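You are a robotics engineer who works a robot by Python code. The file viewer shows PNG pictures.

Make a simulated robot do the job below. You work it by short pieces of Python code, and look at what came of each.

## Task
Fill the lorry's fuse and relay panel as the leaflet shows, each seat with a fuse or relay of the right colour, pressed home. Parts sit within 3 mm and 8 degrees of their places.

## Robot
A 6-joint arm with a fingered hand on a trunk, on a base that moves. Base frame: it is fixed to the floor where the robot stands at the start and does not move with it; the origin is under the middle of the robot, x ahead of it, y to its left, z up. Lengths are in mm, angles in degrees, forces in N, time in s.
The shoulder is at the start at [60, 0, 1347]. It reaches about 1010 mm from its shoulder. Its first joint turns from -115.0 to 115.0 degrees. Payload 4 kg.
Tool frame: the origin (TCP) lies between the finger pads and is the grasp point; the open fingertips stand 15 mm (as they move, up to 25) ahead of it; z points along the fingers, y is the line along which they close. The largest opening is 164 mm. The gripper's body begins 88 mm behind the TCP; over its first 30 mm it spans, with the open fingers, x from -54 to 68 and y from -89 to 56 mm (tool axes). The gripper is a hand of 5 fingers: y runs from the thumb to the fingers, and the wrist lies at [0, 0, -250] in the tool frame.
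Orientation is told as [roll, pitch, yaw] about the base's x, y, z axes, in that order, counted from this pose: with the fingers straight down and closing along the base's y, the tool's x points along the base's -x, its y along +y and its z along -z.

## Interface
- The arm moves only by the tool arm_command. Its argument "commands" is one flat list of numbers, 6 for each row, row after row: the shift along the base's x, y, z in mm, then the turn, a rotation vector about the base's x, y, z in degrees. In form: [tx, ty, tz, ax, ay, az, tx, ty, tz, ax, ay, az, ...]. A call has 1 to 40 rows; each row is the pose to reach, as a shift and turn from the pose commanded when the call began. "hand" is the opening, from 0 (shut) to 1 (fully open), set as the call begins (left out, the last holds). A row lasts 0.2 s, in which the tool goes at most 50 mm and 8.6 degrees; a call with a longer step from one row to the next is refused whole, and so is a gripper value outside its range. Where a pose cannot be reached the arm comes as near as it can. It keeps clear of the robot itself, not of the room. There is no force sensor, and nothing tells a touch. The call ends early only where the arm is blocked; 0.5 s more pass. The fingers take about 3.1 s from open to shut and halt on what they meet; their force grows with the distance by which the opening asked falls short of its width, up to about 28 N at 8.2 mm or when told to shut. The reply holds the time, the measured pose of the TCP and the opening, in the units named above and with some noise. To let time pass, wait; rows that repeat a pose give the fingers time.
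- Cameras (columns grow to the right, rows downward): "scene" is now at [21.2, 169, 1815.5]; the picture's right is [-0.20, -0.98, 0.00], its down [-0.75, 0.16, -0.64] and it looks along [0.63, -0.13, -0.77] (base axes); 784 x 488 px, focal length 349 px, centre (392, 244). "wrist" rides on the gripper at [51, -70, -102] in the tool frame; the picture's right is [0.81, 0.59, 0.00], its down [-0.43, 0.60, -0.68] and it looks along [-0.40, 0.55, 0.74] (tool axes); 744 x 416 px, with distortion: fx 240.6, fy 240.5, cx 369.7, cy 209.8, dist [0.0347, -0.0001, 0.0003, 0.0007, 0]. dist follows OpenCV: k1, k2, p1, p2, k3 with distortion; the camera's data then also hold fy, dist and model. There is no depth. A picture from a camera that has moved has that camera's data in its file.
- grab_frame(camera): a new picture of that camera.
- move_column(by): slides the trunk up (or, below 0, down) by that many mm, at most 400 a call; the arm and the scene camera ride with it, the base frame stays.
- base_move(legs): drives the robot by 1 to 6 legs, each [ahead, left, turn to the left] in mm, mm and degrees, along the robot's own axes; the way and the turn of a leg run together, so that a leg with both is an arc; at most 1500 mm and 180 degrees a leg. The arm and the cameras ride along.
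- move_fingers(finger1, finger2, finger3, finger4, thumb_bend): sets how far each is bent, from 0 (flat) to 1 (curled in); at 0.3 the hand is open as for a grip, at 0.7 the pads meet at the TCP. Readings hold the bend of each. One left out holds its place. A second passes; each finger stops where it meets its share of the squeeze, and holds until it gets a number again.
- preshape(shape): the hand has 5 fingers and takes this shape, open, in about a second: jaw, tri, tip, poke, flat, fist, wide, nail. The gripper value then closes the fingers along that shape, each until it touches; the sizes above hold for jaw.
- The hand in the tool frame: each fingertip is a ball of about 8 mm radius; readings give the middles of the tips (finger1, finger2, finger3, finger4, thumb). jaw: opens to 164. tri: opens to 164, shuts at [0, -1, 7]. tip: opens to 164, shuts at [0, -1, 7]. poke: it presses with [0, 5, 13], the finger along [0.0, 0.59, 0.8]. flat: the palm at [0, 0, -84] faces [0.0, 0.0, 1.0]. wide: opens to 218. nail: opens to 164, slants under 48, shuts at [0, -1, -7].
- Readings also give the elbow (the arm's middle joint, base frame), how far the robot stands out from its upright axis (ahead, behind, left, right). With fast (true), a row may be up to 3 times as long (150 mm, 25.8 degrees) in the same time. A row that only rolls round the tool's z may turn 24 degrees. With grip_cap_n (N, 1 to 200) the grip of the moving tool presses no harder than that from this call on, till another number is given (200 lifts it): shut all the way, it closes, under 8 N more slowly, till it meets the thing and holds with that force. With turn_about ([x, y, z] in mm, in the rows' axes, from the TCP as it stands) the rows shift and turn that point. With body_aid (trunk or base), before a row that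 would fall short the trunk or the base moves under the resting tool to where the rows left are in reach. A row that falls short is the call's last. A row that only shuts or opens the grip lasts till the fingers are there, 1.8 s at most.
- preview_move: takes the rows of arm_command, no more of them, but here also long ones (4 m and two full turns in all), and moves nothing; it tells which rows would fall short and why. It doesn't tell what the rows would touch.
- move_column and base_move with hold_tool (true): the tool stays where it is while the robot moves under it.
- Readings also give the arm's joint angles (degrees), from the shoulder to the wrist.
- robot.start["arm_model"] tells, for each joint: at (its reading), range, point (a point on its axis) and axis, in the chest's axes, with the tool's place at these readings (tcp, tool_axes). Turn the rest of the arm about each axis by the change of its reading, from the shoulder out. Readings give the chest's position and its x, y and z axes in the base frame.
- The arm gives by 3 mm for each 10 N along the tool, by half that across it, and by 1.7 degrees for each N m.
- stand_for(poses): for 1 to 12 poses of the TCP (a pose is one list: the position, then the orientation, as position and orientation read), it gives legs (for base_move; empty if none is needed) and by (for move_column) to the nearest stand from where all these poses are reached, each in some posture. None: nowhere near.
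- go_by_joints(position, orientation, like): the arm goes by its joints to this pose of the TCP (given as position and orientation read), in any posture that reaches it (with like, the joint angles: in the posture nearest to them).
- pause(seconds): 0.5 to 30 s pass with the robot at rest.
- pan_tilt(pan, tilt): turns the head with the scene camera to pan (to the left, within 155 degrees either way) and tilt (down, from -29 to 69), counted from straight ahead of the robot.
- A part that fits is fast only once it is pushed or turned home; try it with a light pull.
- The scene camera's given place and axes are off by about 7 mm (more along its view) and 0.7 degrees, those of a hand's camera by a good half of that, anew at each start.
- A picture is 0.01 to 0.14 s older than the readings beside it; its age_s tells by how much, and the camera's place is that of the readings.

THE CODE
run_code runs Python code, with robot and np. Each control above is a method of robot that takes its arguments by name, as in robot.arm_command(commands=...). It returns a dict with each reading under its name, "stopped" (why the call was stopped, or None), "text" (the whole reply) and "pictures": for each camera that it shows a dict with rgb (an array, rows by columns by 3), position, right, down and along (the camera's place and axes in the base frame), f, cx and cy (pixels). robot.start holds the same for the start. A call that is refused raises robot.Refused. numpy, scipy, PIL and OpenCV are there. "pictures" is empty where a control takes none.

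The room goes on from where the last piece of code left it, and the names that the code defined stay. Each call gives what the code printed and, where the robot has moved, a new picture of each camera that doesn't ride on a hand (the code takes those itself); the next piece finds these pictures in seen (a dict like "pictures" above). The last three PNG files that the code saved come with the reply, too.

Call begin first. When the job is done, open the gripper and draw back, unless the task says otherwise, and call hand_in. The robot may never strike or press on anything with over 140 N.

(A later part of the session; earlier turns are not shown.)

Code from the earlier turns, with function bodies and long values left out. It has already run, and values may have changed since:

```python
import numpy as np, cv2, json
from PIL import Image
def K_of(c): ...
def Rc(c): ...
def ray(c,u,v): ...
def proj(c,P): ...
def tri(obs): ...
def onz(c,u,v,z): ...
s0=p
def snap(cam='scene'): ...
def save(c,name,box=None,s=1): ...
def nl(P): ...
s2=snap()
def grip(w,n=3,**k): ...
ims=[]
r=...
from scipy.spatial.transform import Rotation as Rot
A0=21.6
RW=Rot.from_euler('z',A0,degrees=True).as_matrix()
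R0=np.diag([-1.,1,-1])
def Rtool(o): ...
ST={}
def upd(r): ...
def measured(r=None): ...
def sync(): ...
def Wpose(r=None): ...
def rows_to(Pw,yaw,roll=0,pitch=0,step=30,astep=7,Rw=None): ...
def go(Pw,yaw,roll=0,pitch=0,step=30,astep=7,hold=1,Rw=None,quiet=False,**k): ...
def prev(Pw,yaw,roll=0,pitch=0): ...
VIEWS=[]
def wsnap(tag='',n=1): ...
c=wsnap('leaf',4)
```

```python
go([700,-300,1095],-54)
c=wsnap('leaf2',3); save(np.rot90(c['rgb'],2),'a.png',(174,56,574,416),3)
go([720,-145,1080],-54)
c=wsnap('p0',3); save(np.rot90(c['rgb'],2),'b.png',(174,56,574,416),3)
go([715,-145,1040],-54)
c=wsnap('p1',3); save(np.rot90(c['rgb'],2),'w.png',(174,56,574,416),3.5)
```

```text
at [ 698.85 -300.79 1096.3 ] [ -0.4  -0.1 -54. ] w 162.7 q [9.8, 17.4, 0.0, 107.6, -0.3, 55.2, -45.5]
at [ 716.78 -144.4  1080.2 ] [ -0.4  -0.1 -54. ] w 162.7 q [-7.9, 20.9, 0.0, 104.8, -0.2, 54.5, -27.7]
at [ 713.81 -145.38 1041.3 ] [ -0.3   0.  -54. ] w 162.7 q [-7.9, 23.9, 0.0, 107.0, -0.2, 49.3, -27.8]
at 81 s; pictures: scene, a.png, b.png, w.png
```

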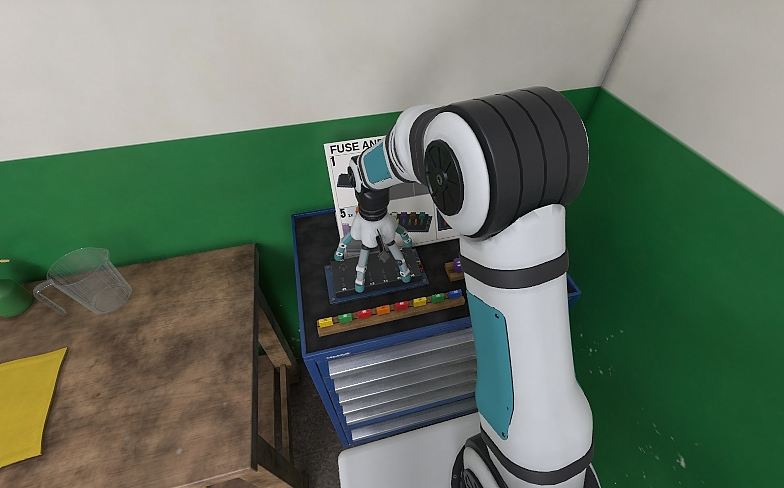

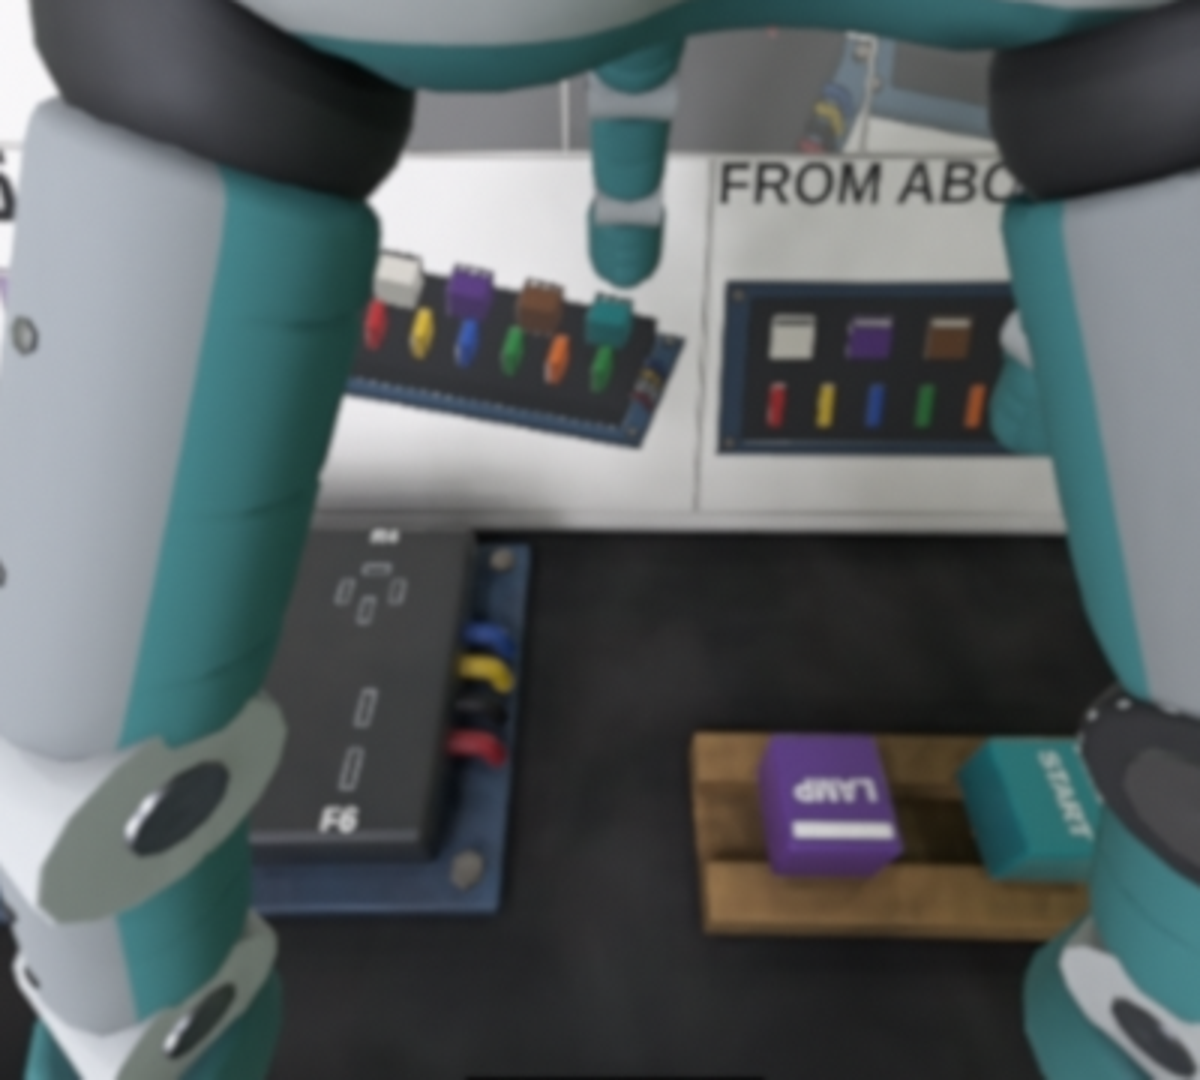

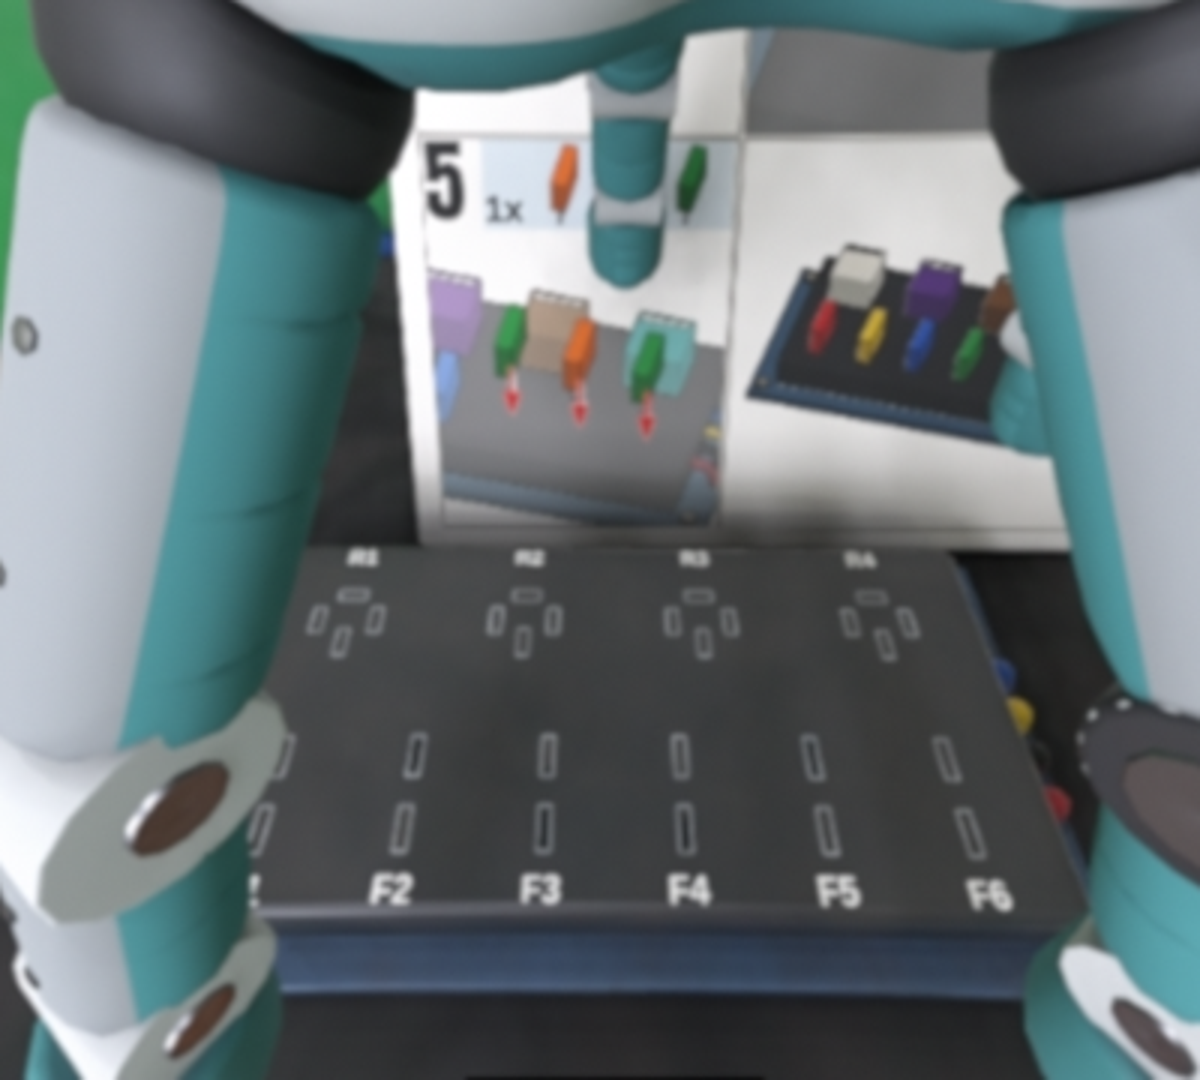

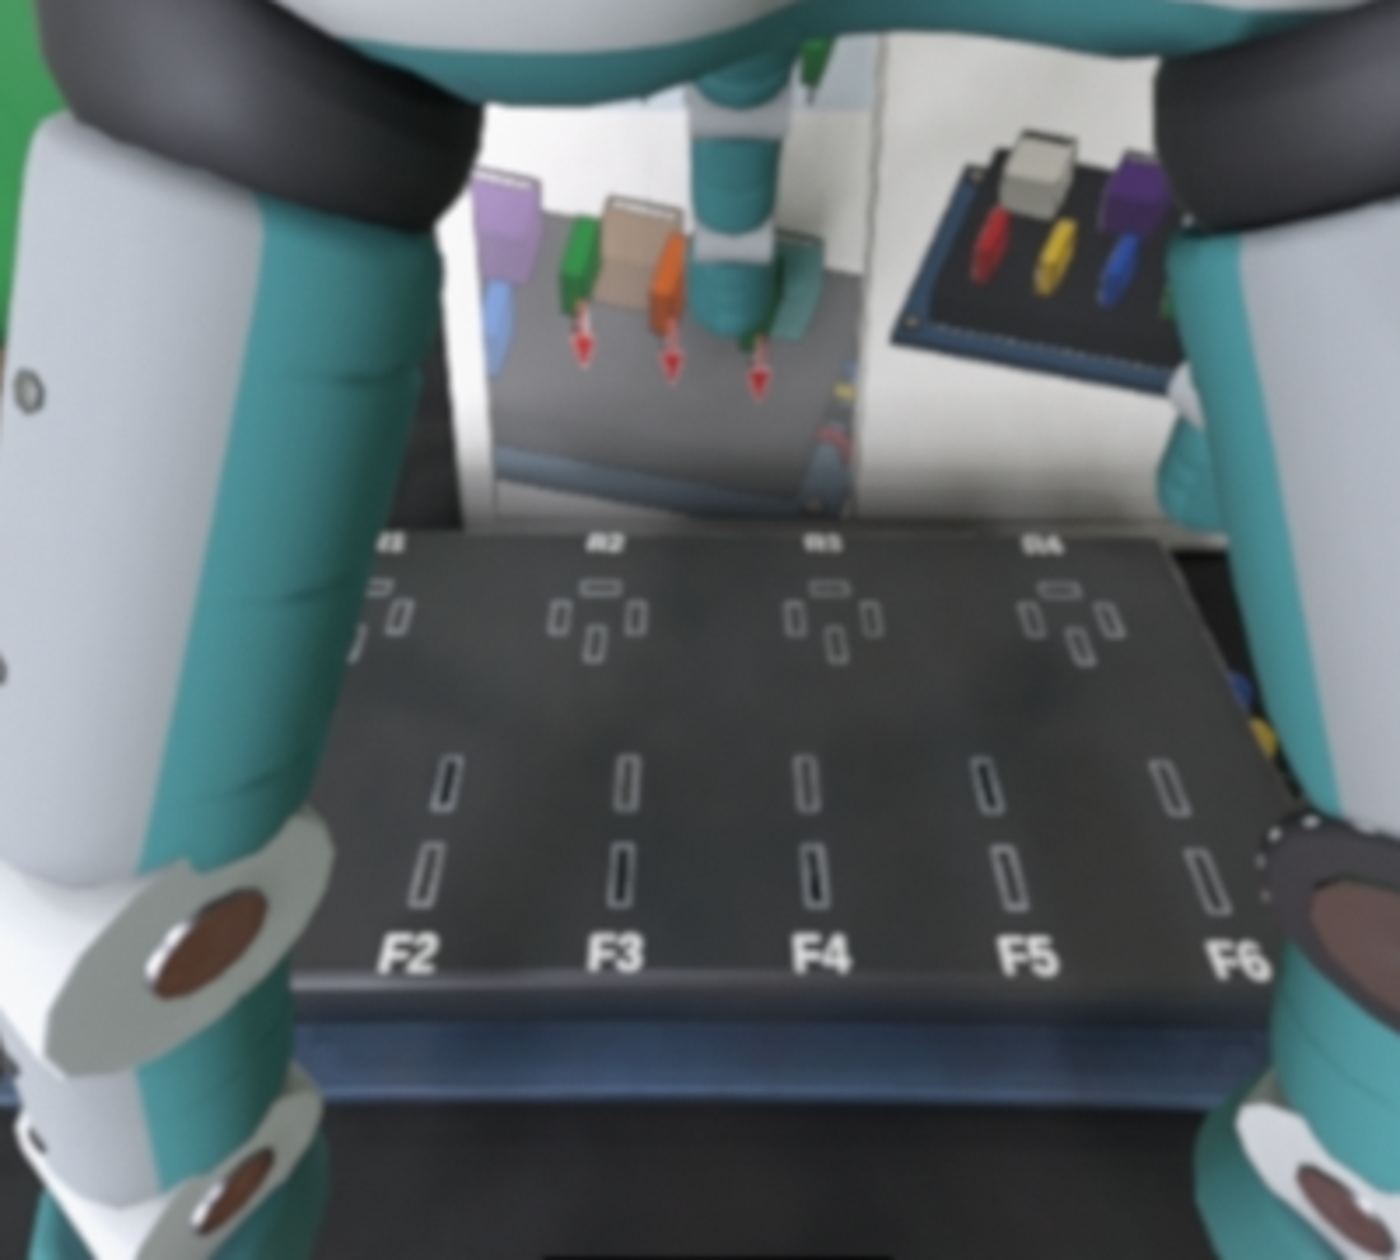

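```python
def view(tag,Pw,yaw,roll=0,pitch=0,n=2,**k):
    go(Pw,yaw,roll,pitch,quiet=True,**k)
    rs=[];cs=[]
    for i in range(3):
        rs.append(robot.pause(seconds=0.5)); cs.append(snap('wrist'))
    c=dict(cs[-1]); c['rgb']=np.mean([x['rgb'].astype(np.float32) for x in cs],0).round().astype(np.uint8)
    for k_ in ('position','right','down','along'): c[k_]=np.mean([x[k_] for x in cs],0)
    c['tag']=tag; c['cmdP']=ST['P'].copy(); c['cmdR']=ST['R'].copy()
    c['mP']=np.mean([measured(r)[0] for r in rs],0); c['mR']=Rot.from_matrix([measured(r)[1] for r in rs]).mean().as_matrix()
    c['q']=rs[-1]['joint angles']; c['tips']=np.mean([r['fingertips'] for r in rs],0)
    c['allP']=[x['position'] for x in cs]; c['allT']=[r['position'] for r in rs]
    upd(rs[-1]); VIEWS.append(c); return c
c=view('c0',[715,-145,1040],-54); print(c['allP'],c['allT'])
print(c['mR'].T@(c['position']-c['mP']))
view('c1',[730,-90,1035],-54)
view('c2',[730,-200,1035],-54)
view('c3',[715,-160,1035],0)
view('c4',[715,-100,1035],0)
view('c5',[715,-145,1035],-90)
view('c6',[715,-200,1035],-90)
view('c7',[715,-145,1035],-135)
view('c8',[715,-145,1035],-180)
view('c9',[690,-145,1035],-225)
for c in VIEWS[-10:]: print(c['tag'],RW.T@(c['mP']-c['cmdP']),c['mR'].T@(c['position']-c['mP']))
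save(np.vstack([np.hstack([c['rgb'][:360,170:570] for c in VIEWS[i:i+3]]) for i in (-9,-6)]+[np.hstack([c['rgb'][:360,170:570] for c in VIEWS[-3:]])]),'w.png')
```

```text
[array([ 638.2,   95.8, 1143.3]), array([ 638.2,   95.8, 1143.3]), array([ 638.2,   95.8, 1143.3])] [[717.1, 127.6, 1041.2], [717.1, 127.6, 1041.2], [717.2, 127.6, 1041.2]]
[  49.91  -69.77 -101.53]
c0 [-1.25 -0.35  1.2 ] [  49.91  -69.77 -101.53]
c1 [-0.98 -2.57  0.6 ] [  51.69  -70.53 -102.09]
c2 [ 0.02 -0.88  1.47] [  50.35  -71.53 -101.22]
c3 [-1.9  -1.02  1.6 ] [  49.84  -69.91 -100.91]
c4 [-1.17 -2.22  0.7 ] [  49.37  -70.94 -101.54]
c5 [-0.48 -1.31  1.  ] [  49.53  -71.56 -101.4 ]
c6 [ 0.12 -1.29  0.87] [  50.79  -69.34 -102.28]
c7 [-0.37 -1.03 -0.9 ] [  50.1   -69.12 -103.26]
c8 [-0.24 -0.43 -0.6 ] [  50.89  -68.5  -103.18]
c9 [ 0.64 -1.32  0.5 ] [  51.45  -69.27 -101.72]
at 111 s; pictures: scene, w.png
```

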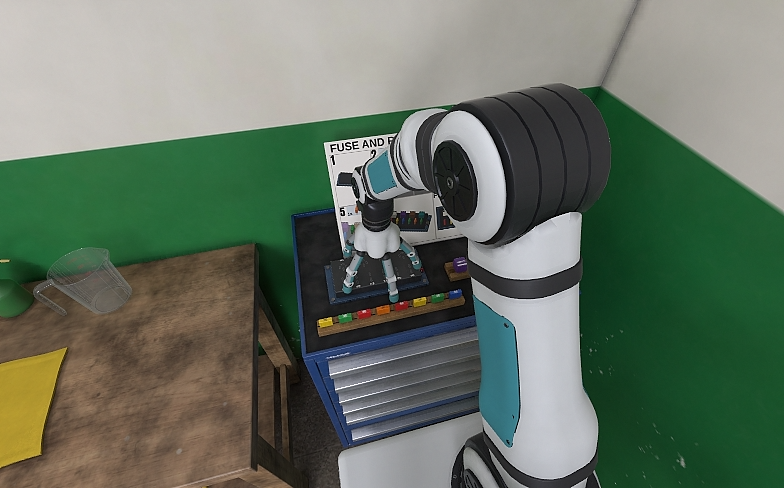

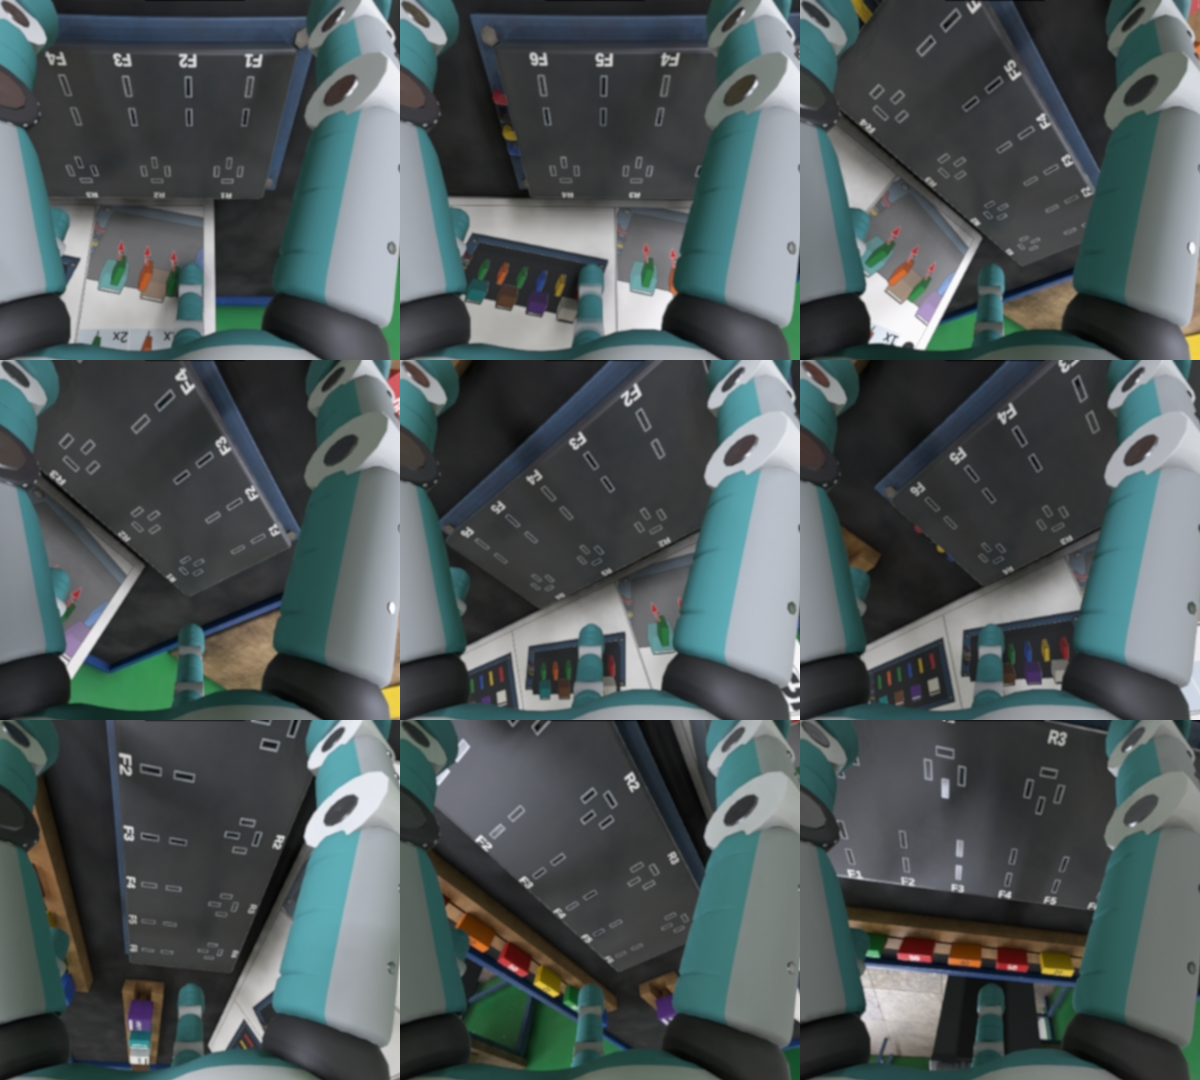

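```python
view('c10',[700,-145,1070],-135,roll=12)
view('c11',[700,-145,1070],-135,roll=-12)
view('c12',[690,-145,1065],-54,pitch=14)
view('c13',[720,-145,1075],-54,pitch=-10)
view('c14',[700,-145,1070],-20,roll=14)
view('c15',[700,-145,1070],-20,roll=-14)
go([690,-145,1070],-54)
V={c['tag']:c for c in VIEWS}
def toW(c):
    d=dict(c)
    for k in ('position','right','down','along'): d[k]=RW.T@c[k]
    return d
def ortho(c,z,n0,n1,l0,l1,s=4,img=None):
    # picture: up = +n, right = -l
    nn=n1-(np.arange(int((n1-n0)*s))+.5)/s; ll=l1-(np.arange(int((l1-l0)*s))+.5)/s
    G=np.stack([*np.meshgrid(nn,ll,indexing='ij'),np.full((len(nn),len(ll)),z)],-1)
    uv=fproj(c,G.reshape(-1,3)).reshape(len(nn),len(ll),2).astype(np.float32)
    return cv2.remap(c['rgb'] if img is None else img,uv[...,0],uv[...,1],cv2.INTER_CUBIC)
def fproj(c,P):
    X=(np.atleast_2d(np.asarray(P,float))-c['position'])@Rc(c); zz=np.maximum(X[:,2],1e-3)
    x=X[:,0]/zz;y=X[:,1]/zz
    d=c.get('dist')
    if d is not None:
        r2=np.minimum(x*x+y*y,25); k=1+d[0]*r2+d[1]*r2*r2
        x,y=x*k+2*d[2]*x*y+d[3]*(r2+2*x*x), y*k+d[2]*(r2+2*y*y)+2*d[3]*x*y
    return np.stack([x*c['f']+c['cx'],y*c.get('fy',c['f'])+c['cy']],-1)
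print(tri([(toW(V['c1']),170+127,61),(toW(V['c5']),170+177,77),(toW(V['c7']),170+128,113),(toW(V['c9']),170+157,169)]))
save(np.vstack([np.hstack([ortho(toW(V[t]),975,655,795,-275,-15,2.5) for t in ts]) for ts in (('c0','c3'),('c5','c7'),('c9','c12'))]),'w.png')
```

```text
at [ 689.47 -146.28 1070.7 ] [ -0.1  -0.4 -54.2] w 162.3 q [-8.3, 17.7, 0.0, 111.2, -0.3, 51.0, -27.0]
(array([ 669.07, -125.87,  987.54]), [5.7, 5.2, 2.8, 9.4])
at 134 s; pictures: scene, w.png
```

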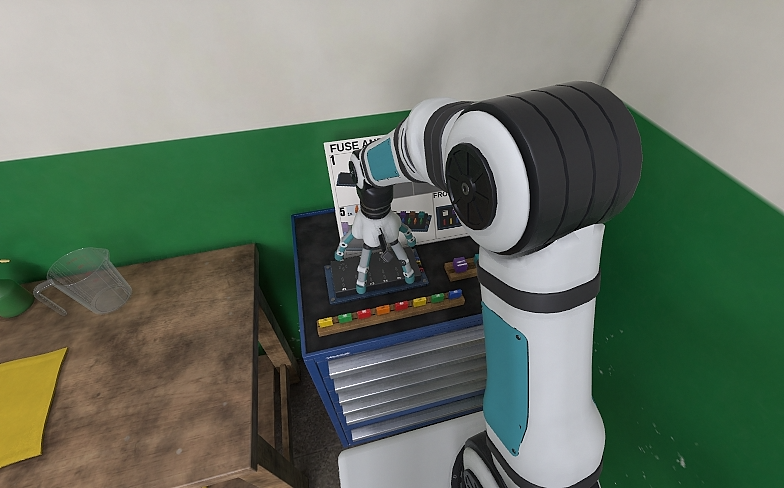

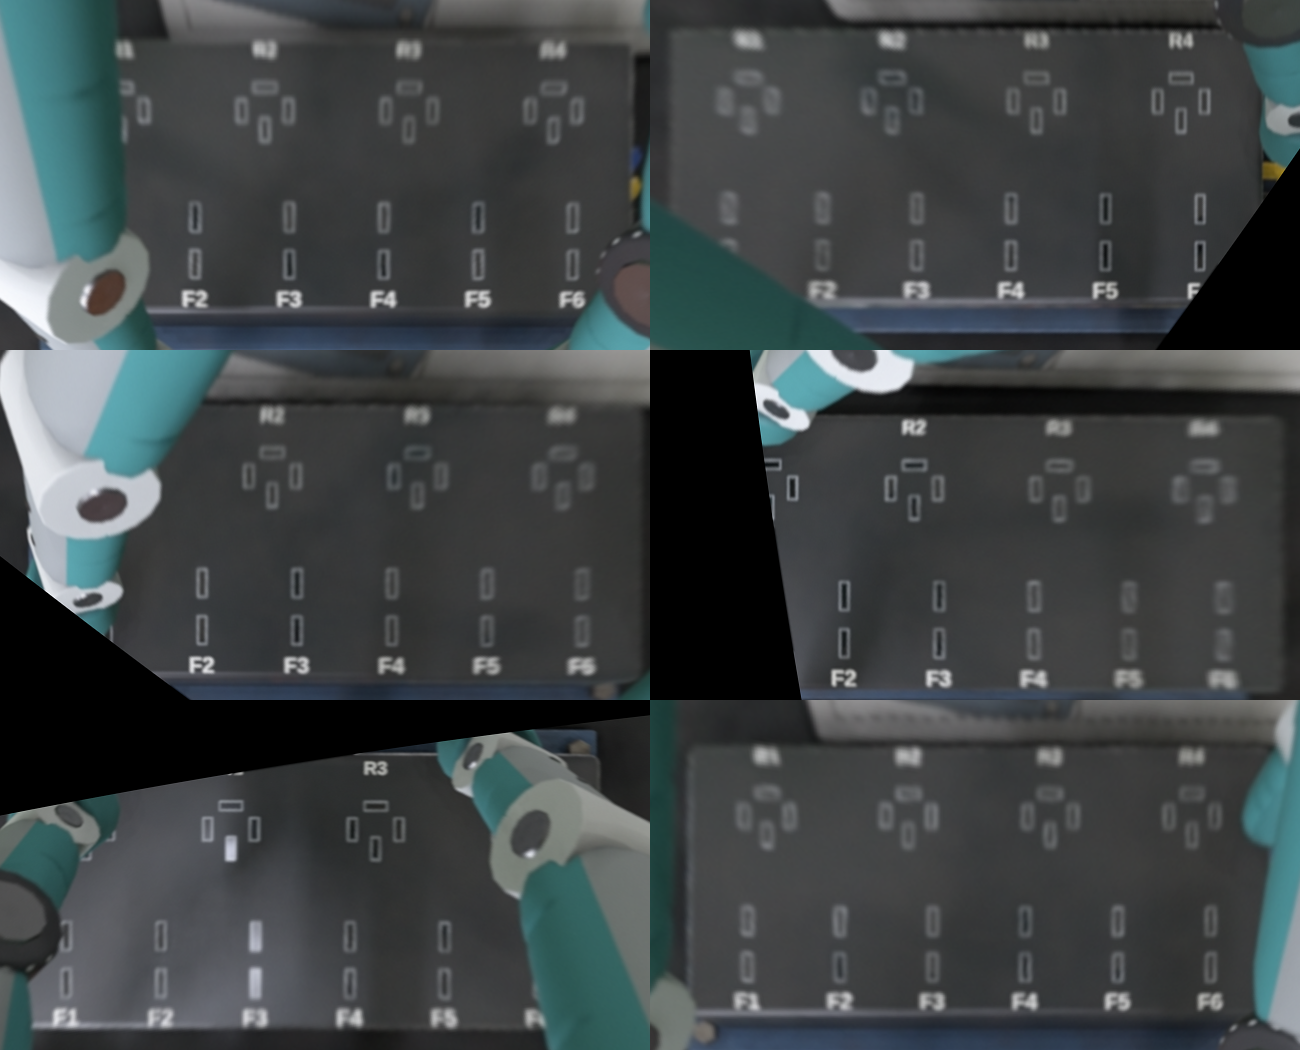

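```python
from scipy.optimize import least_squares
from scipy.ndimage import gaussian_filter
# panel model: params n0,l0,z,yaw,pf,df,pr,dn_r,side,top,bot
def panel_pts(p):
    n0,l0,z,yaw,pf,df,pr,dr,side,top,bot,lr=p
    pts=[];sz=[]
    for i in range(6):
        for s in(-1,1): pts.append((s*df,(2.5-i)*pf)); sz.append((11.0,3.6))
    for i in range(4):
        l=(1.5-i)*pr+lr
        pts+=[(dr,l+side),(dr,l-side),(dr+top,l),(dr-bot,l)]; sz+=[(9.2,3.6),(9.2,3.6),(3.6,9.2),(9.2,3.6)]
    pts=np.array(pts); c,s=np.cos(np.radians(yaw)),np.sin(np.radians(yaw))
    P=np.stack([n0+c*pts[:,0]-s*pts[:,1],l0+s*pts[:,0]+c*pts[:,1],np.full(len(pts),z)],1)
    return P,sz
PP=np.array([697.2,-146.6,975,0,37.1,9.4,56.7,51.4,9.2,9.2,7.6,0.])
S=5
def draw_rects(P,sz,n0,n1,l0,l1,s=S,blur=0.6):
    k=4; im=np.zeros((int((n1-n0)*s)*k,int((l1-l0)*s)*k),np.float32)
    for (n,l,_),(a,b) in zip(P,sz):
        for g,val in((0.3,1),(-0.3,0)):
            y0=(n1-(n+a/2+g))*s*k;y1=(n1-(n-a/2-g))*s*k;x0=(l1-(l+b/2+g))*s*k;x1=(l1-(l-b/2-g))*s*k
            im[max(0,int(round(y0))):max(0,int(round(y1))),max(0,int(round(x0))):max(0,int(round(x1)))]=val
    im=cv2.resize(im,None,fx=1/k,fy=1/k,interpolation=cv2.INTER_AREA)
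    return gaussian_filter(im,blur*s)
def peak(m):
    y,x=np.unravel_index(np.argmax(m),m.shape); v=m[y,x]
    if not(0<y<m.shape[0]-1 and 0<x<m.shape[1]-1): return y,x,-1
    dy=(m[y-1,x]-m[y+1,x])/(2*(m[y-1,x]-2*v+m[y+1,x])); dx=(m[y,x-1]-m[y,x+1])/(2*(m[y,x-1]-2*v+m[y,x+1]))
    return y+dy,x+dx,v
def detect_slots(cw,PP,gs=14,ls=3,thr=0.6,skip=()):
    P,sz=panel_pts(PP); z=PP[2]; g=cw['rgb'].astype(np.float32).mean(2)
    sh=np.zeros(3)
    if gs:
        o=ortho(cw,z,670-gs,775+gs,-255-gs,-40+gs,S,g); h=np.clip(o-gaussian_filter(o,2*S),-12,12)
        t=draw_rects(P,sz,670,775,-255,-40); t=t-gaussian_filter(t,2*S)
        y,x,v=peak(cv2.matchTemplate(h,t,cv2.TM_CCORR)); sh=np.array([gs-y/S,gs-x/S,0])
    out=[]
    for i,(p,s_) in enumerate(zip(P,sz)):
        if i in skip: continue
        q=p+sh; a=np.ceil(s_[0]/2+1.8); b=np.ceil(s_[1]/2+1.8)
        uv=fproj(cw,q)[0]
        if not(10<uv[0]<734 and 10<uv[1]<406): continue
        o=ortho(cw,z,0,0,0,0) if False else ortho_c(cw,q,a+ls,b+ls,g)
        t=draw_rects([(0,0,0)],[s_],-a,a,-b,b)
        y,x,v=peak(cv2.matchTemplate(o,t,cv2.TM_CCOEFF_NORMED))
        if v>thr: out.append((i,fproj(cw,q+[ls-y/S,ls-x/S,0])[0],v))
    return out
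def ortho_c(c,q,a,b,img,s=S):
    nn=q[0]+a-(np.arange(int(round(2*a*s)))+.5)/s; ll=q[1]+b-(np.arange(int(round(2*b*s)))+.5)/s
    G=np.stack([*np.meshgrid(nn,ll,indexing='ij'),np.full((len(nn),len(ll)),q[2])],-1)
    uv=fproj(c,G.reshape(-1,3)).reshape(len(nn),len(ll),2).astype(np.float32)
    return cv2.remap(img,uv[...,0],uv[...,1],cv2.INTER_CUBIC)
def mkcam(c,P,R):
    d=dict(c); d['position']=P; d['right'],d['down'],d['along']=R.T; return d
def corr(cw,h):
    R=Rc(cw); return mkcam(cw,cw['position']+R@h[:3],R@Rot.from_rotvec(h[3:6],degrees=True).as_matrix())
CT=['c%d'%i for i in range(16)]
H=np.zeros(6)
for it in range(2):
    D={t:detect_slots(corr(toW(V[t]),H),PP,gs=14 if it==0 else 5) for t in CT}
    def res(x):
        P,_=panel_pts(x[6:18]); r=[]
        for t in CT:
            if not D[t]: continue
            c=corr(toW(V[t]),x[:6]); r.append((fproj(c,P[[d[0] for d in D[t]]])-np.array([d[1] for d in D[t]])).ravel())
        return np.concatenate(r)
    o=least_squares(res,np.r_[H,PP],loss='soft_l1'); H,PP=o.x[:6],o.x[6:]
    print([len(D[t]) for t in CT],H,PP,np.sqrt(np.mean(o.fun**2)),np.median(abs(o.fun)))
```

```text
[23, 20, 14, 27, 20, 22, 16, 23, 22, 17, 22, 25, 28, 23, 24, 27] [ 6.19  5.62  0.4  -0.    0.21 -0.18] [ 695.67 -143.04  996.03    0.14   33.82    8.44   51.79   46.85    8.35
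    8.34    6.92   -0.05] 0.8718453629014062 0.5099117347767503
[23, 20, 15, 27, 20, 22, 20, 22, 22, 14, 21, 24, 28, 23, 24, 27] [ 6.1   5.32  0.17 -0.07  0.26 -0.24] [ 695.62 -143.04  995.85    0.18   33.87    8.44   51.8    46.96    8.32
    8.39    6.87   -0.08] 0.8764015258004878 0.509547505426724
at 134 s; pictures: none, as the robot has not moved
```

```python
def pnp(cw,det,PP,prior=None):
    P,_=panel_pts(PP); idx=[d[0] for d in det]; uv=np.array([d[1] for d in det])
    def f(h):
        r=(fproj(corr(cw,h),P[idx])-uv).ravel()/0.2
        return r if prior is None else np.r_[r,h[:3]/prior[0],h[3:]/prior[1]]
    o=least_squares(f,np.zeros(6),loss='soft_l1'); return corr(cw,o.x),0.2*np.sqrt(np.mean(o.fun[:2*len(idx)]**2))
# full bundle: free pose per view, fixed scale
PP2=PP.copy(); PP2[4:]=PP[4:]*34/PP[4]
C={t:corr(toW(V[t]),H) for t in CT}
for it in range(3):
    for t in CT:
        D[t]=detect_slots(C[t],PP2,gs=0,ls=2,thr=0.7); C[t],e=pnp(C[t],D[t],PP2)
    def f(x):
        p=PP2.copy(); p[5:]=x; P,_=panel_pts(p)
        return np.concatenate([(fproj(C[t],P[[d[0] for d in D[t]]])-np.array([d[1] for d in D[t]])).ravel() for t in CT])
    o=least_squares(f,PP2[5:],loss='soft_l1',f_scale=.2); PP2[5:]=o.x; print(PP2,np.sqrt(np.mean(o.fun**2)))
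def he_fit(getpose,tags,CC):
    def f(x):
        r=[]
        for t in tags:
            P,R=getpose(V[t]); c=CC[t]
            # true panel frame -> arm frame: small similarity
            Rg=Rot.from_rotvec(x[9:12],degrees=True).as_matrix(); o_=PP2[:3]
            pc=o_+Rg@(c['position']-o_)*(1+x[12]/100)+x[6:9]; Rcam=Rg@Rc(c)
            Rt=Rcam@Rot.from_rotvec(x[3:6]).as_matrix().T; Pt=pc-Rt@x[:3]
            r.append(np.r_[Pt-P,Rot.from_matrix(Rt@R.T).as_rotvec(degrees=True)*4])
        return np.concatenate(r)
    v=V[tags[0]];P,R=getpose(v)
    x0=np.r_[R.T@(CC[tags[0]]['position']-P),Rot.from_matrix(R.T@Rc(CC[tags[0]])).as_rotvec(),np.zeros(7)]
    o=least_squares(f,x0); r=o.fun.reshape(-1,6)*[1,1,1,.25,.25,.25]; return o.x,r
for nm,gp in [('cmd',lambda v:(RW.T@v['cmdP'],RW.T@v['cmdR'])),('meas',lambda v:(RW.T@v['mP'],RW.T@v['mR'])),
   ('cam',lambda v:(RW.T@(v['position']-Rc(v)@Rcn.T@np.array([51,-70,-102.])),RW.T@Rc(v)@Rcn.T))]:
    Rcn=Rot.from_matrix([V[t]['mR'].T@Rc(V[t]) for t in CT]).mean().as_matrix()
    x,r=he_fit(gp,CT,C); print(nm,x,r.std(0))
    if nm=='cmd': print(r)
```

```text
[ 695.62 -143.04  995.85    0.18   34.      8.46   52.02   47.09    8.37
    8.42    6.84   -0.07] 0.0809776682481446
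[ 695.62 -143.04  995.85    0.18   34.      8.46   52.03   47.08    8.38
    8.42    6.84   -0.06] 0.07327616979293144
[ 695.62 -143.04  995.85    0.18   34.      8.46   52.04   47.07    8.38
    8.41    6.84   -0.06] 0.07078561559636233
cmd [  54.12  -63.85 -105.07   -0.72   -0.23    0.6     0.3     1.97   -2.08
    0.08    0.02   -0.1     0.39] [0.36 0.43 0.3  0.12 0.18 0.12]
[[ 0.08  0.41  0.38 -0.06  0.17  0.08]
 [-0.88  0.32  0.33 -0.05  0.1   0.1 ]
 [-0.27 -0.72 -0.16 -0.05 -0.05  0.07]
 [ 0.16  0.54  0.31 -0.15  0.21 -0.08]
 [ 0.58 -0.88 -0.37 -0.06  0.18 -0.1 ]
 [-0.35 -0.39 -0.12 -0.04  0.1   0.06]
 [ 0.53  0.4  -0.15 -0.15  0.01 -0.01]
 [-0.22 -0.26 -0.51  0.03 -0.05  0.  ]
 [ 0.18  0.27 -0.04 -0.04  0.19 -0.03]
 [-0.2  -0.44 -0.17  0.06  0.17  0.01]
 [-0.24 -0.27 -0.14  0.14 -0.26  0.15]
 [ 0.33  0.09  0.6   0.33 -0.07  0.17]
 [-0.11  0.48 -0.27 -0.   -0.33 -0.16]
 [ 0.02  0.09  0.27  0.12 -0.33 -0.13]
 [ 0.45 -0.07  0.2   0.02 -0.1  -0.27]
 [-0.05  0.43 -0.14 -0.08  0.04  0.11]]
meas [  53.13  -63.24 -103.9    -0.72   -0.23    0.6     0.01    0.5    -1.24
   -0.01    0.15   -0.15   -0.46] [0.69 0.58 0.56 0.09 0.11 0.07]
cam [  53.8   -63.51 -105.82   -0.72   -0.23    0.6    -0.02    0.06   -0.11
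   -0.03    0.14   -0.18    0.09] [0.53 0.55 0.41 0.09 0.14 0.08]
at 134 s; pictures: none, as the robot has not moved
```

```python
import time
HE=None
def camcmd(v,he=None):
    he=HE if he is None else he
    P,R=RW.T@v['cmdP'],RW.T@v['cmdR']
    return mkcam(v,P+R@he[:3],R@Rot.from_rotvec(he[3:6]).as_matrix())
x,r=he_fit(lambda v:(RW.T@v['cmdP'],RW.T@v['cmdR']),CT,C)
def f(x):
    p=PP2.copy(); p[:4]=x[6:10]; P,_=panel_pts(p)
    return np.concatenate([(fproj(camcmd(V[t],x[:6]),P[[d[0] for d in D[t]]])-np.array([d[1] for d in D[t]])).ravel() for t in CT])
o=least_squares(f,np.r_[x[:6],PP2[:4]]); print(o.x,np.sqrt(np.mean(o.fun**2)))
HE=o.x[:6].copy(); PAN=PP2.copy(); PAN[:4]=o.x[6:]; PAN[4]=34; PAN[6]=52; PAN[11]=0
# purple relay top-left far corner / label from two early views
print(tri([(camcmd(V['leaf']),170+1031/3.5,293/3.5),(camcmd(V['leaf2']),743-(174+836/3),415-(56+790/3))]))
go([690,-300,1085],-54)
view('r0',[700,-390,1070],-54)
view('r1',[700,-500,1070],-54)
view('r2',[670,-400,1070],0)
view('r3',[670,-520,1070],0)
view('r4',[670,-490,1070],-120)
view('r5',[670,-380,1070],-120)
view('r6',[660,-390,1070],-215)
view('r7',[660,-500,1070],-215)
V={c['tag']:c for c in VIEWS}
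save(np.vstack([np.hstack([V['r%d'%i]['rgb'][:240,200:540] for i in ii]) for ii in ((0,1,2,3),(4,5,6,7))]),'w.png')
```

```text
[  53.81  -64.44 -104.18   -0.73   -0.23    0.6   695.93 -141.01  993.73
   -0.04] 0.638434623383999
(array([ 679.73, -353.61, 1004.64]), [0.8, 0.8])
at [ 689.03 -300.88 1087.  ] [  0.1  -0.1 -54. ] w 162.3 q [10.2, 16.6, 0.0, 110.3, 0.0, 53.0, -45.9]
at 164 s; pictures: scene, w.png
```

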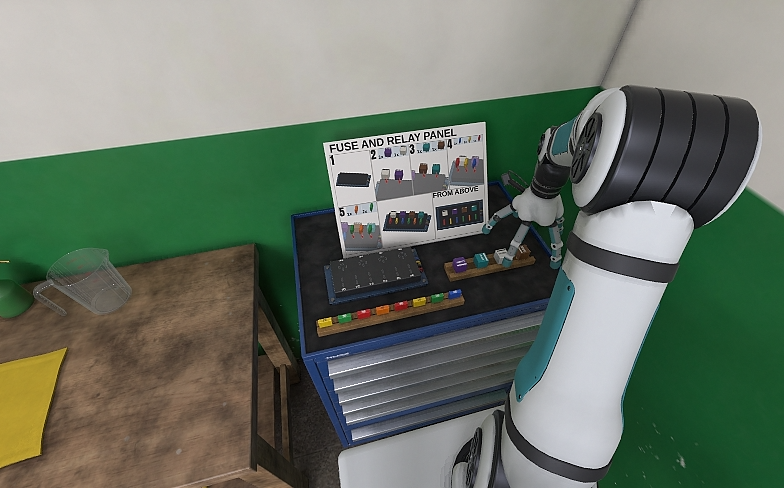

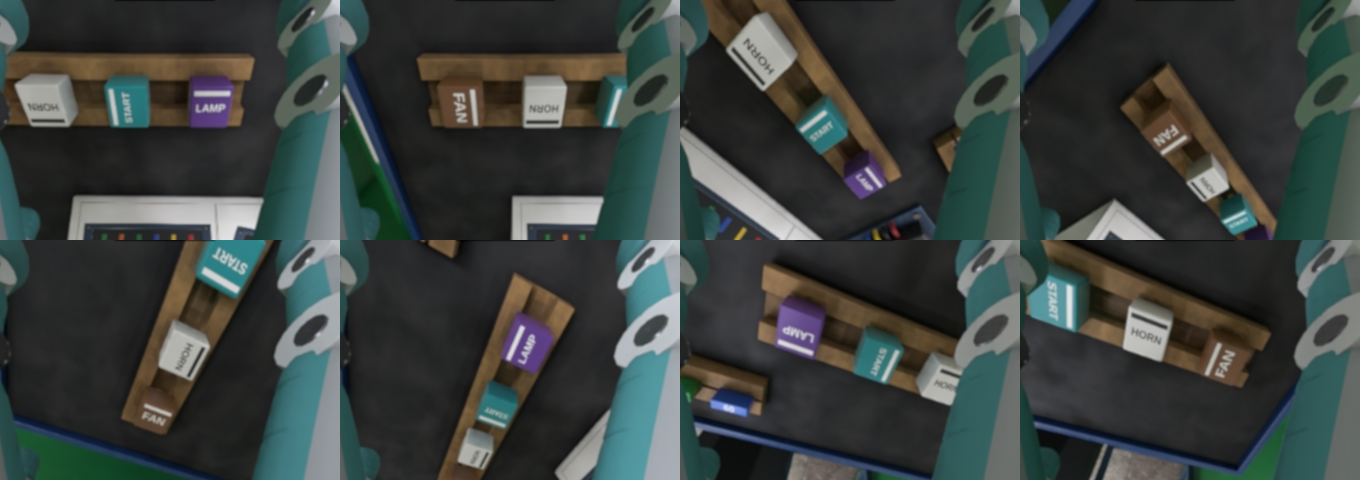

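```python
go([640,-400,1075],-120,quiet=True)
for i,l in enumerate((-280,-190,-100,-20)): view('f%d'%i,[635,l,1045],-54)
for i,l in enumerate((-50,-160,-270)): view('f%d'%(4+i),[590,l,1050],-215)
for i,l in enumerate((-300,-200,-100)): view('f%d'%(7+i),[600,l,1050],-120)
for i,l in enumerate((-30,-130,-230)): view('f%d'%(10+i),[600,l,1050],0)
V={c['tag']:c for c in VIEWS}
save(np.vstack([np.hstack([V['f%d'%i]['rgb'][:240,200:540] for i in ii]) for ii in ((0,1,2,3),(4,5,6,7),(8,10,11,12))]),'w.png')
```

```text
at 213 s; pictures: scene, w.png
```

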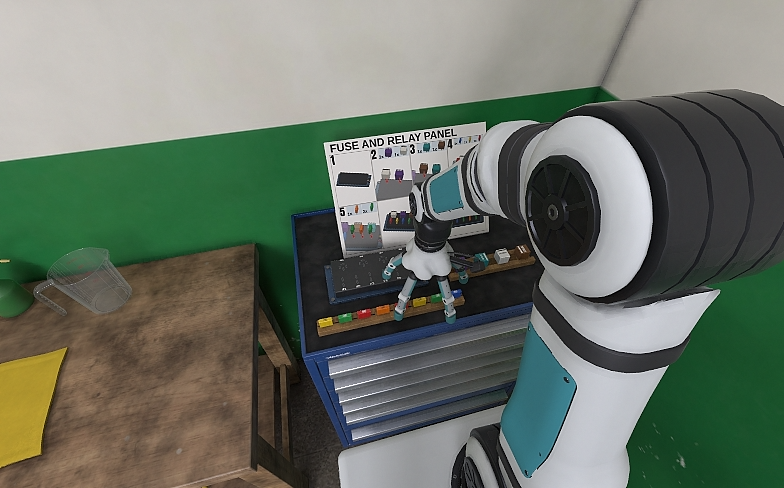

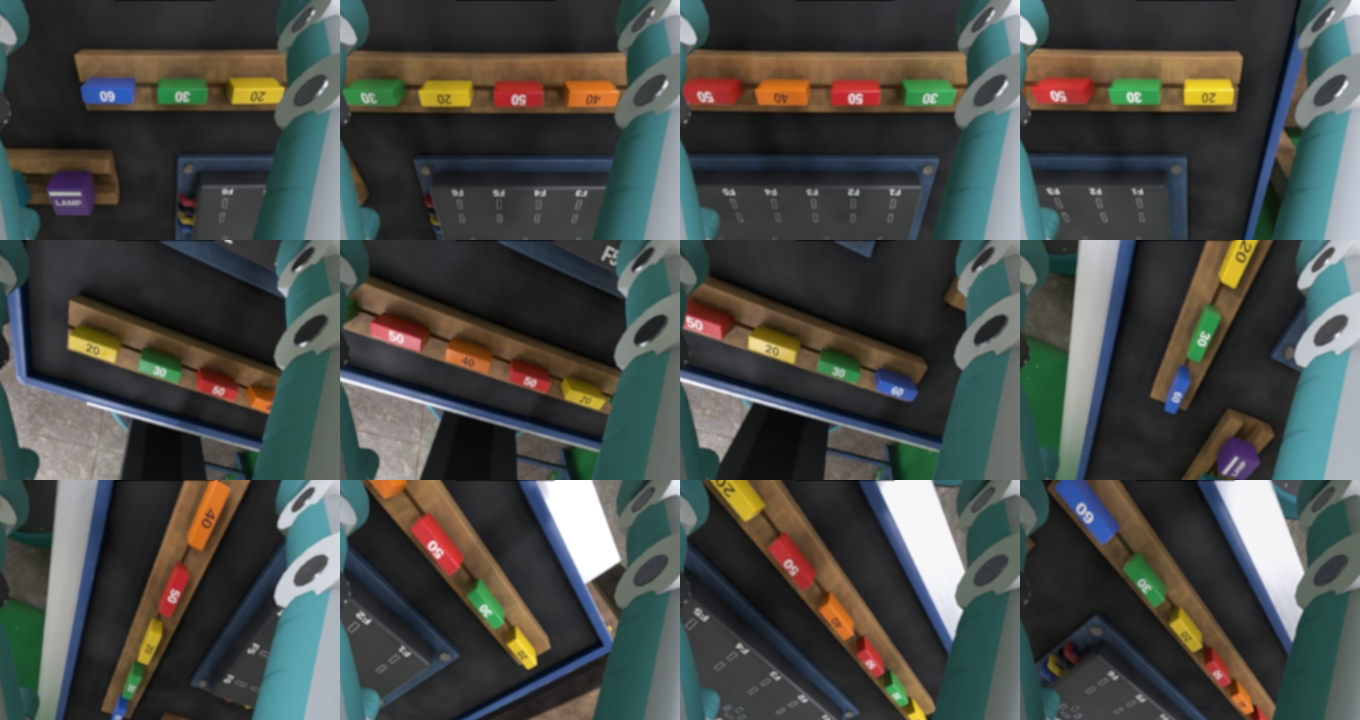

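```python
from scipy.ndimage import map_coordinates
from PIL import ImageDraw
def pose(n,l,z,yaw,rx=0,ry=0): return np.array([n,l,z],float),Rot.from_euler('xyz',[rx,ry,yaw],degrees=True).as_matrix()
# box: origin at middle of the top; x half a, y half b, height h
def box_edges(a,b,h):
    E=[]
    for s in(-1,1):
        E.append(((s*a,-b,0),(s*a,b,0),(s,0,0),(0,0,1))); E.append(((-a,s*b,0),(a,s*b,0),(0,s,0),(0,0,1)))
        E.append(((s*a,-b,-h),(s*a,b,-h),(s,0,0),(0,0,-1))); E.append(((-a,s*b,-h),(a,s*b,-h),(0,s,0),(0,0,-1)))
        for t in(-1,1): E.append(((s*a,t*b,0),(s*a,t*b,-h),(s,0,0),(0,t,0)))
    return [tuple(np.array(x,float) for x in e) for e in E]
def vis_edges(c,P,R,E):
    o=R.T@(c['position']-P); out=[]
    for i,e in enumerate(E):
        d=o-(e[0]+e[1])/2; d/=np.linalg.norm(d); v1,v2=d@e[2],d@e[3]
        if v1>0 or v2>0: out.append((i,(v1>0)!=(v2>0),min(abs(v1),abs(v2))))
    return out
def overlay(c,items,centre,half=45,s=5,pts=None):
    u,v=np.round(fproj(c,centre)[0]).astype(int)
    im=Image.fromarray(c['rgb']).crop((u-half,v-half,u+half,v+half)).resize((2*half*s,2*half*s),Image.BICUBIC); d=ImageDraw.Draw(im)
    T=lambda q:(q-[u-half,v-half]+.5)*s
    for P,R,E in items:
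        for i,sil,_ in vis_edges(c,P,R,E):
            q=T(fproj(c,P+np.linspace(E[i][0],E[i][1],5)@R.T)); d.line([tuple(x) for x in q],fill=(255,0,255) if sil else (0,255,255),width=1)
    if pts is not None:
        for q in T(np.array(pts)): d.ellipse([q[0]-1.5,q[1]-1.5,q[0]+1.5,q[1]+1.5],fill=(255,255,0))
    return np.array(im)
def tile(ims,nc):
    ims=list(ims)
    while len(ims)%nc: ims.append(np.zeros_like(ims[0]))
    return np.vstack([np.hstack(ims[i:i+nc]) for i in range(0,len(ims),nc)])
cv=lambda t:camcmd(V[t])
print(tri([(cv('r1'),200+544-340,108),(cv('r2'),200+760-680,54),(cv('r4'),200+183,350-240),(cv('r7'),200+1146-1020,334-240)]))
print(tri([(cv('f0'),200+108,96),(cv('f6'),200+897-680,391-240),(cv('f7'),200+1177-1020,397-240),(cv('f12'),200+1083-1020,522-480)]))
print(tri([(cv('f3'),200+1209-1020,97),(cv('f4'),200+93,349-240),(cv('f10'),200+523-340,651-480)]))
P,R=pose(680,-469.5,1005,0)
save(tile([overlay(cv(t),[(P,R,box_edges(14,14,26))],P-[0,0,10],half=45,s=5) for t in ('r0','r1','r2','r3','r4','r7')],3),'a.png')
```

```text
(array([ 679.31, -468.74,  997.82]), [1.6, 1.2, 2.1, 0.2])
(array([ 601.15, -308.16, 1001.42]), [2.4, 0.3, 1.1, 2.8])
(array([599.92,  -1.9 , 996.49]), [0.9, 0.2, 0.9])
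at 213 s; pictures: a.png
```

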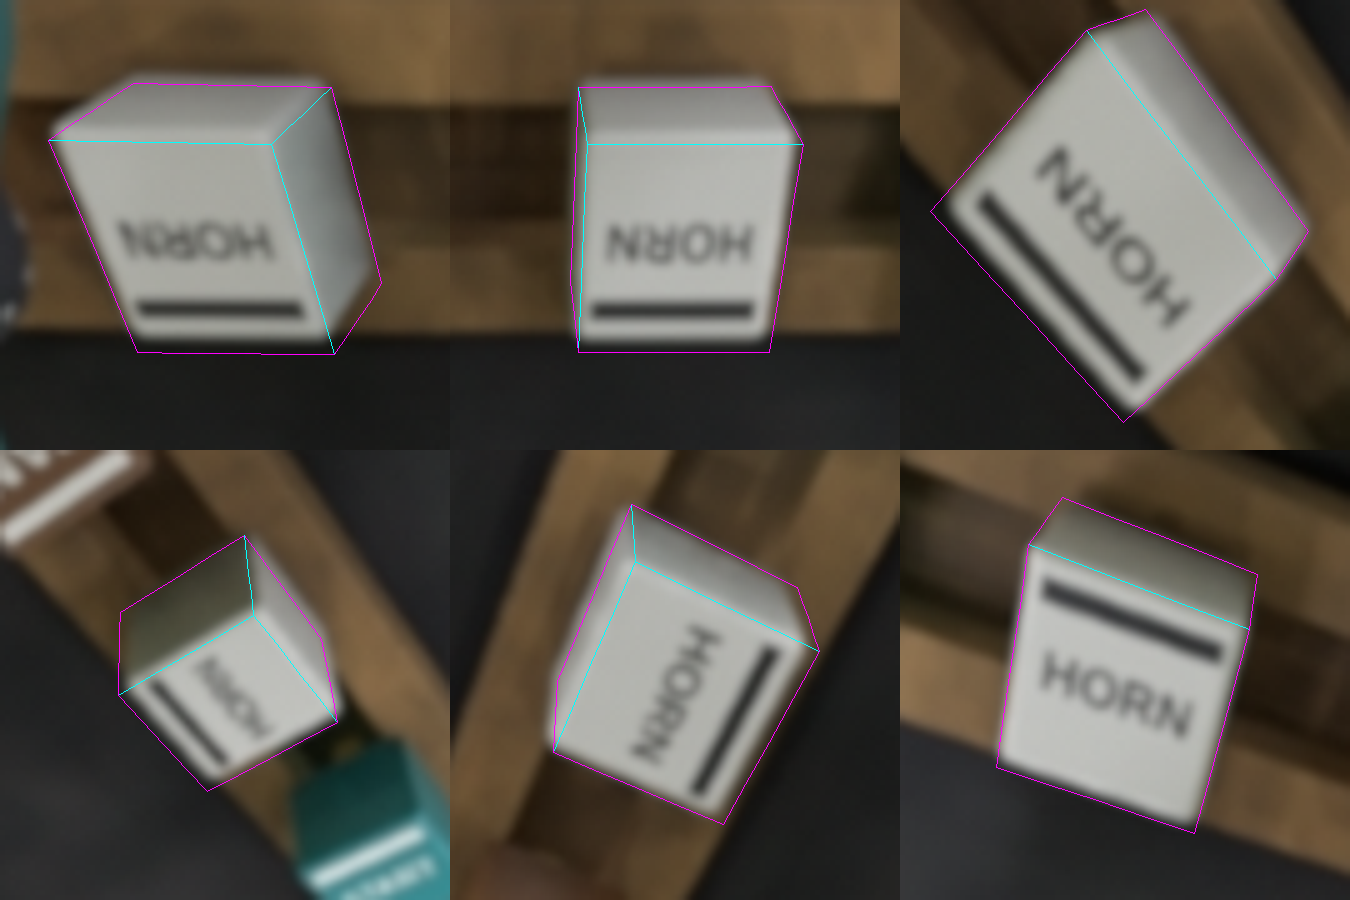

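```python
def model_pts(c,P,R,dims,sel=None,stripe=None,sp=2.0):
    # rounded box silhouette samples (+ stripe edges). returns world pts, world tangents, keys
    a,b,h,r=dims; E=box_edges(a-r,b-r,h-2*r); o=R.T@(c['position']-P)+[0,0,r]
    if sel is None:
        sel=[]
        for i,e in enumerate(E):
            d=o-(e[0]+e[1])/2; d/=np.linalg.norm(d); v1,v2=d@e[2],d@e[3]
            if (v1>0)!=(v2>0):
                Ln=np.linalg.norm(e[1]-e[0]); n=max(2,int(Ln/sp))
                sel+=[(i,t) for t in np.linspace(1.0/Ln,1-1.0/Ln,n)]
        if stripe is not None:
            sel+=[(i,t) for i in(20,21) for t in np.linspace(.1,.9,8)]+[(i,.5) for i in(22,23)]*2
    X=[];T=[];M=[]
    for i,t in sel:
        if i<20:
            e=E[i]; x=e[0]+(e[1]-e[0])*t; td=(e[1]-e[0]); td=td/np.linalg.norm(td)
            m=np.cross(td,x-o); m/=np.linalg.norm(m); m*=np.sign(m@(e[2]+e[3])); x=x+r*m-[0,0,r]
        else:
            xs,w,ln=stripe
            if i<22: s=1 if i==20 else -1; x=np.array([xs+s*w,(2*t-1)*ln,0]); m=np.array([s,0,0.]); td=np.array([0,1.,0])
            else: s=1 if i==22 else -1; x=np.array([xs,s*ln,0]); m=np.array([0,s,0.]); td=np.array([1.,0,0])
        X.append(x);T.append(td);M.append(m)
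    return P+np.array(X)@R.T,np.array(T)@R.T,np.array(M)@R.T,sel
def measure(c,P,R,dims,stripe=None,rng=3,mask=None,thr=4,sp=2.0):
    X,T,M,sel=model_pts(c,P,R,dims,None,stripe,sp)
    uv=fproj(c,X); t=fproj(c,X+.3*T)-uv; t/=np.linalg.norm(t,axis=1)[:,None]; nn=np.stack([-t[:,1],t[:,0]],1)
    nn*=np.sign(((fproj(c,X+.3*M)-uv)*nn).sum(1))[:,None]
    img=c['rgb'].astype(np.float32); ss=np.arange(-rng-1,rng+1.01,.25); out=[]
    for k in range(len(sel)):
        u=uv[k]
        if not(6<u[0]<img.shape[1]-6 and 6<u[1]<img.shape[0]-6): continue
        if mask is not None and mask[int(round(u[1])),int(round(u[0]))]: continue
        q=(u+ss[:,None]*nn[k])[None]+np.array([-1,0,1])[:,None,None]*t[k]*.8
        pr=cv2.remap(img,q[...,0].astype(np.float32),q[...,1].astype(np.float32),cv2.INTER_CUBIC).mean(0)
        pr=gaussian_filter(pr,(2,0),mode='nearest'); g=np.linalg.norm(np.gradient(pr,axis=0),axis=1)*4
        pk=[j for j in range(4,len(g)-4) if g[j]>=g[j-1] and g[j]>g[j+1] and g[j]>thr]
        if not pk: continue
        j=max(pk,key=lambda j:g[j]*np.exp(-.5*(ss[j]/(rng*.7))**2)); d=ss[j]+.25*(g[j-1]-g[j+1])/(2*(g[j-1]-2*g[j]+g[j+1]))
        out.append((sel[k],u+d*nn[k],nn[k],min(1,g[j]/15)))
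    return out
def eres(c,P,R,dims,stripe,m):
    if not m: return np.zeros(0)
    X,_,_,_=model_pts(c,P,R,dims,[x[0] for x in m],stripe)
    return ((fproj(c,X)-np.array([x[1] for x in m]))*np.array([x[2] for x in m])).sum(1)*np.array([x[3] for x in m])
openmask=np.ones((416,744),np.uint8); cv2.fillPoly(openmask,[np.array([(236,3),(468,3),(470,110),(440,270),(430,325),(380,325),(380,258),(343,258),(343,335),(245,335),(245,205),(222,190),(218,90),(236,40)])],0)
def usable(c,P): 
    uv=fproj(c,P-[0,0,10])[0]; return 255<uv[0]<450 and 25<uv[1]<250 and (P-c['position'])@c['along']>0 and np.linalg.norm(P-c['position'])<235
def fit_group(parts,tags,dims,stripe,iters=(4,3,2,2)):
    names=list(parts); x=np.r_[np.ravel([parts[k] for k in names]),dims,stripe if stripe is not None else []]; npz=4*len(names)
    cams={t:cv(t) for t in tags}
    for rng in iters:
        un=lambda x:(x[npz:npz+4],x[npz+4:] if stripe is not None else None)
        Ms=[(j,t,measure(cams[t],*pose(*x[4*j:4*j+4]),*un(x),rng=rng,mask=openmask,sp=3)) for j in range(len(names)) for t in tags if usable(cams[t],x[4*j:4*j+3])]
        def f(y): return np.concatenate([eres(cams[t],*pose(*y[4*j:4*j+4]),*un(y),m) for j,t,m in Ms]+[[(y[npz+3]-dims[3])*3]])
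        o=least_squares(f,x,loss='soft_l1',f_scale=.5,max_nfev=6); x=o.x
    print('rms',np.sqrt(np.mean(o.fun**2)),'dims',x[npz:])
    return {k:x[4*j:4*j+4] for j,k in enumerate(names)},un(x)
t0=time.time()
REL,(RD,RS)=fit_group({'purple':[679.5,-353.5,1003,180],'teal':[679.5,-411,1003,-90],'white':[679.5,-469,1003,0],'brown':[679.5,-527,1003,90]},['r%d'%i for i in range(8)],[14,14,25,1.2],[9.5,1.6,11],iters=(4,3,2))
print(REL,time.time()-t0)
```

```text
rms 0.6842028182573899 dims [13.85 13.84 26.24  1.01  9.5   1.62 12.25]
{'purple': array([ 679.21, -354.15, 1002.74,  180.14]), 'teal': array([ 679.16, -411.9 , 1003.33,  -90.13]), 'white': array([ 679.3 , -469.34, 1002.98,    0.06]), 'brown': array([ 679.21, -527.59, 1003.27,   89.77])} 19.646677255630493
at 213 s; pictures: none, as the robot has not moved
```

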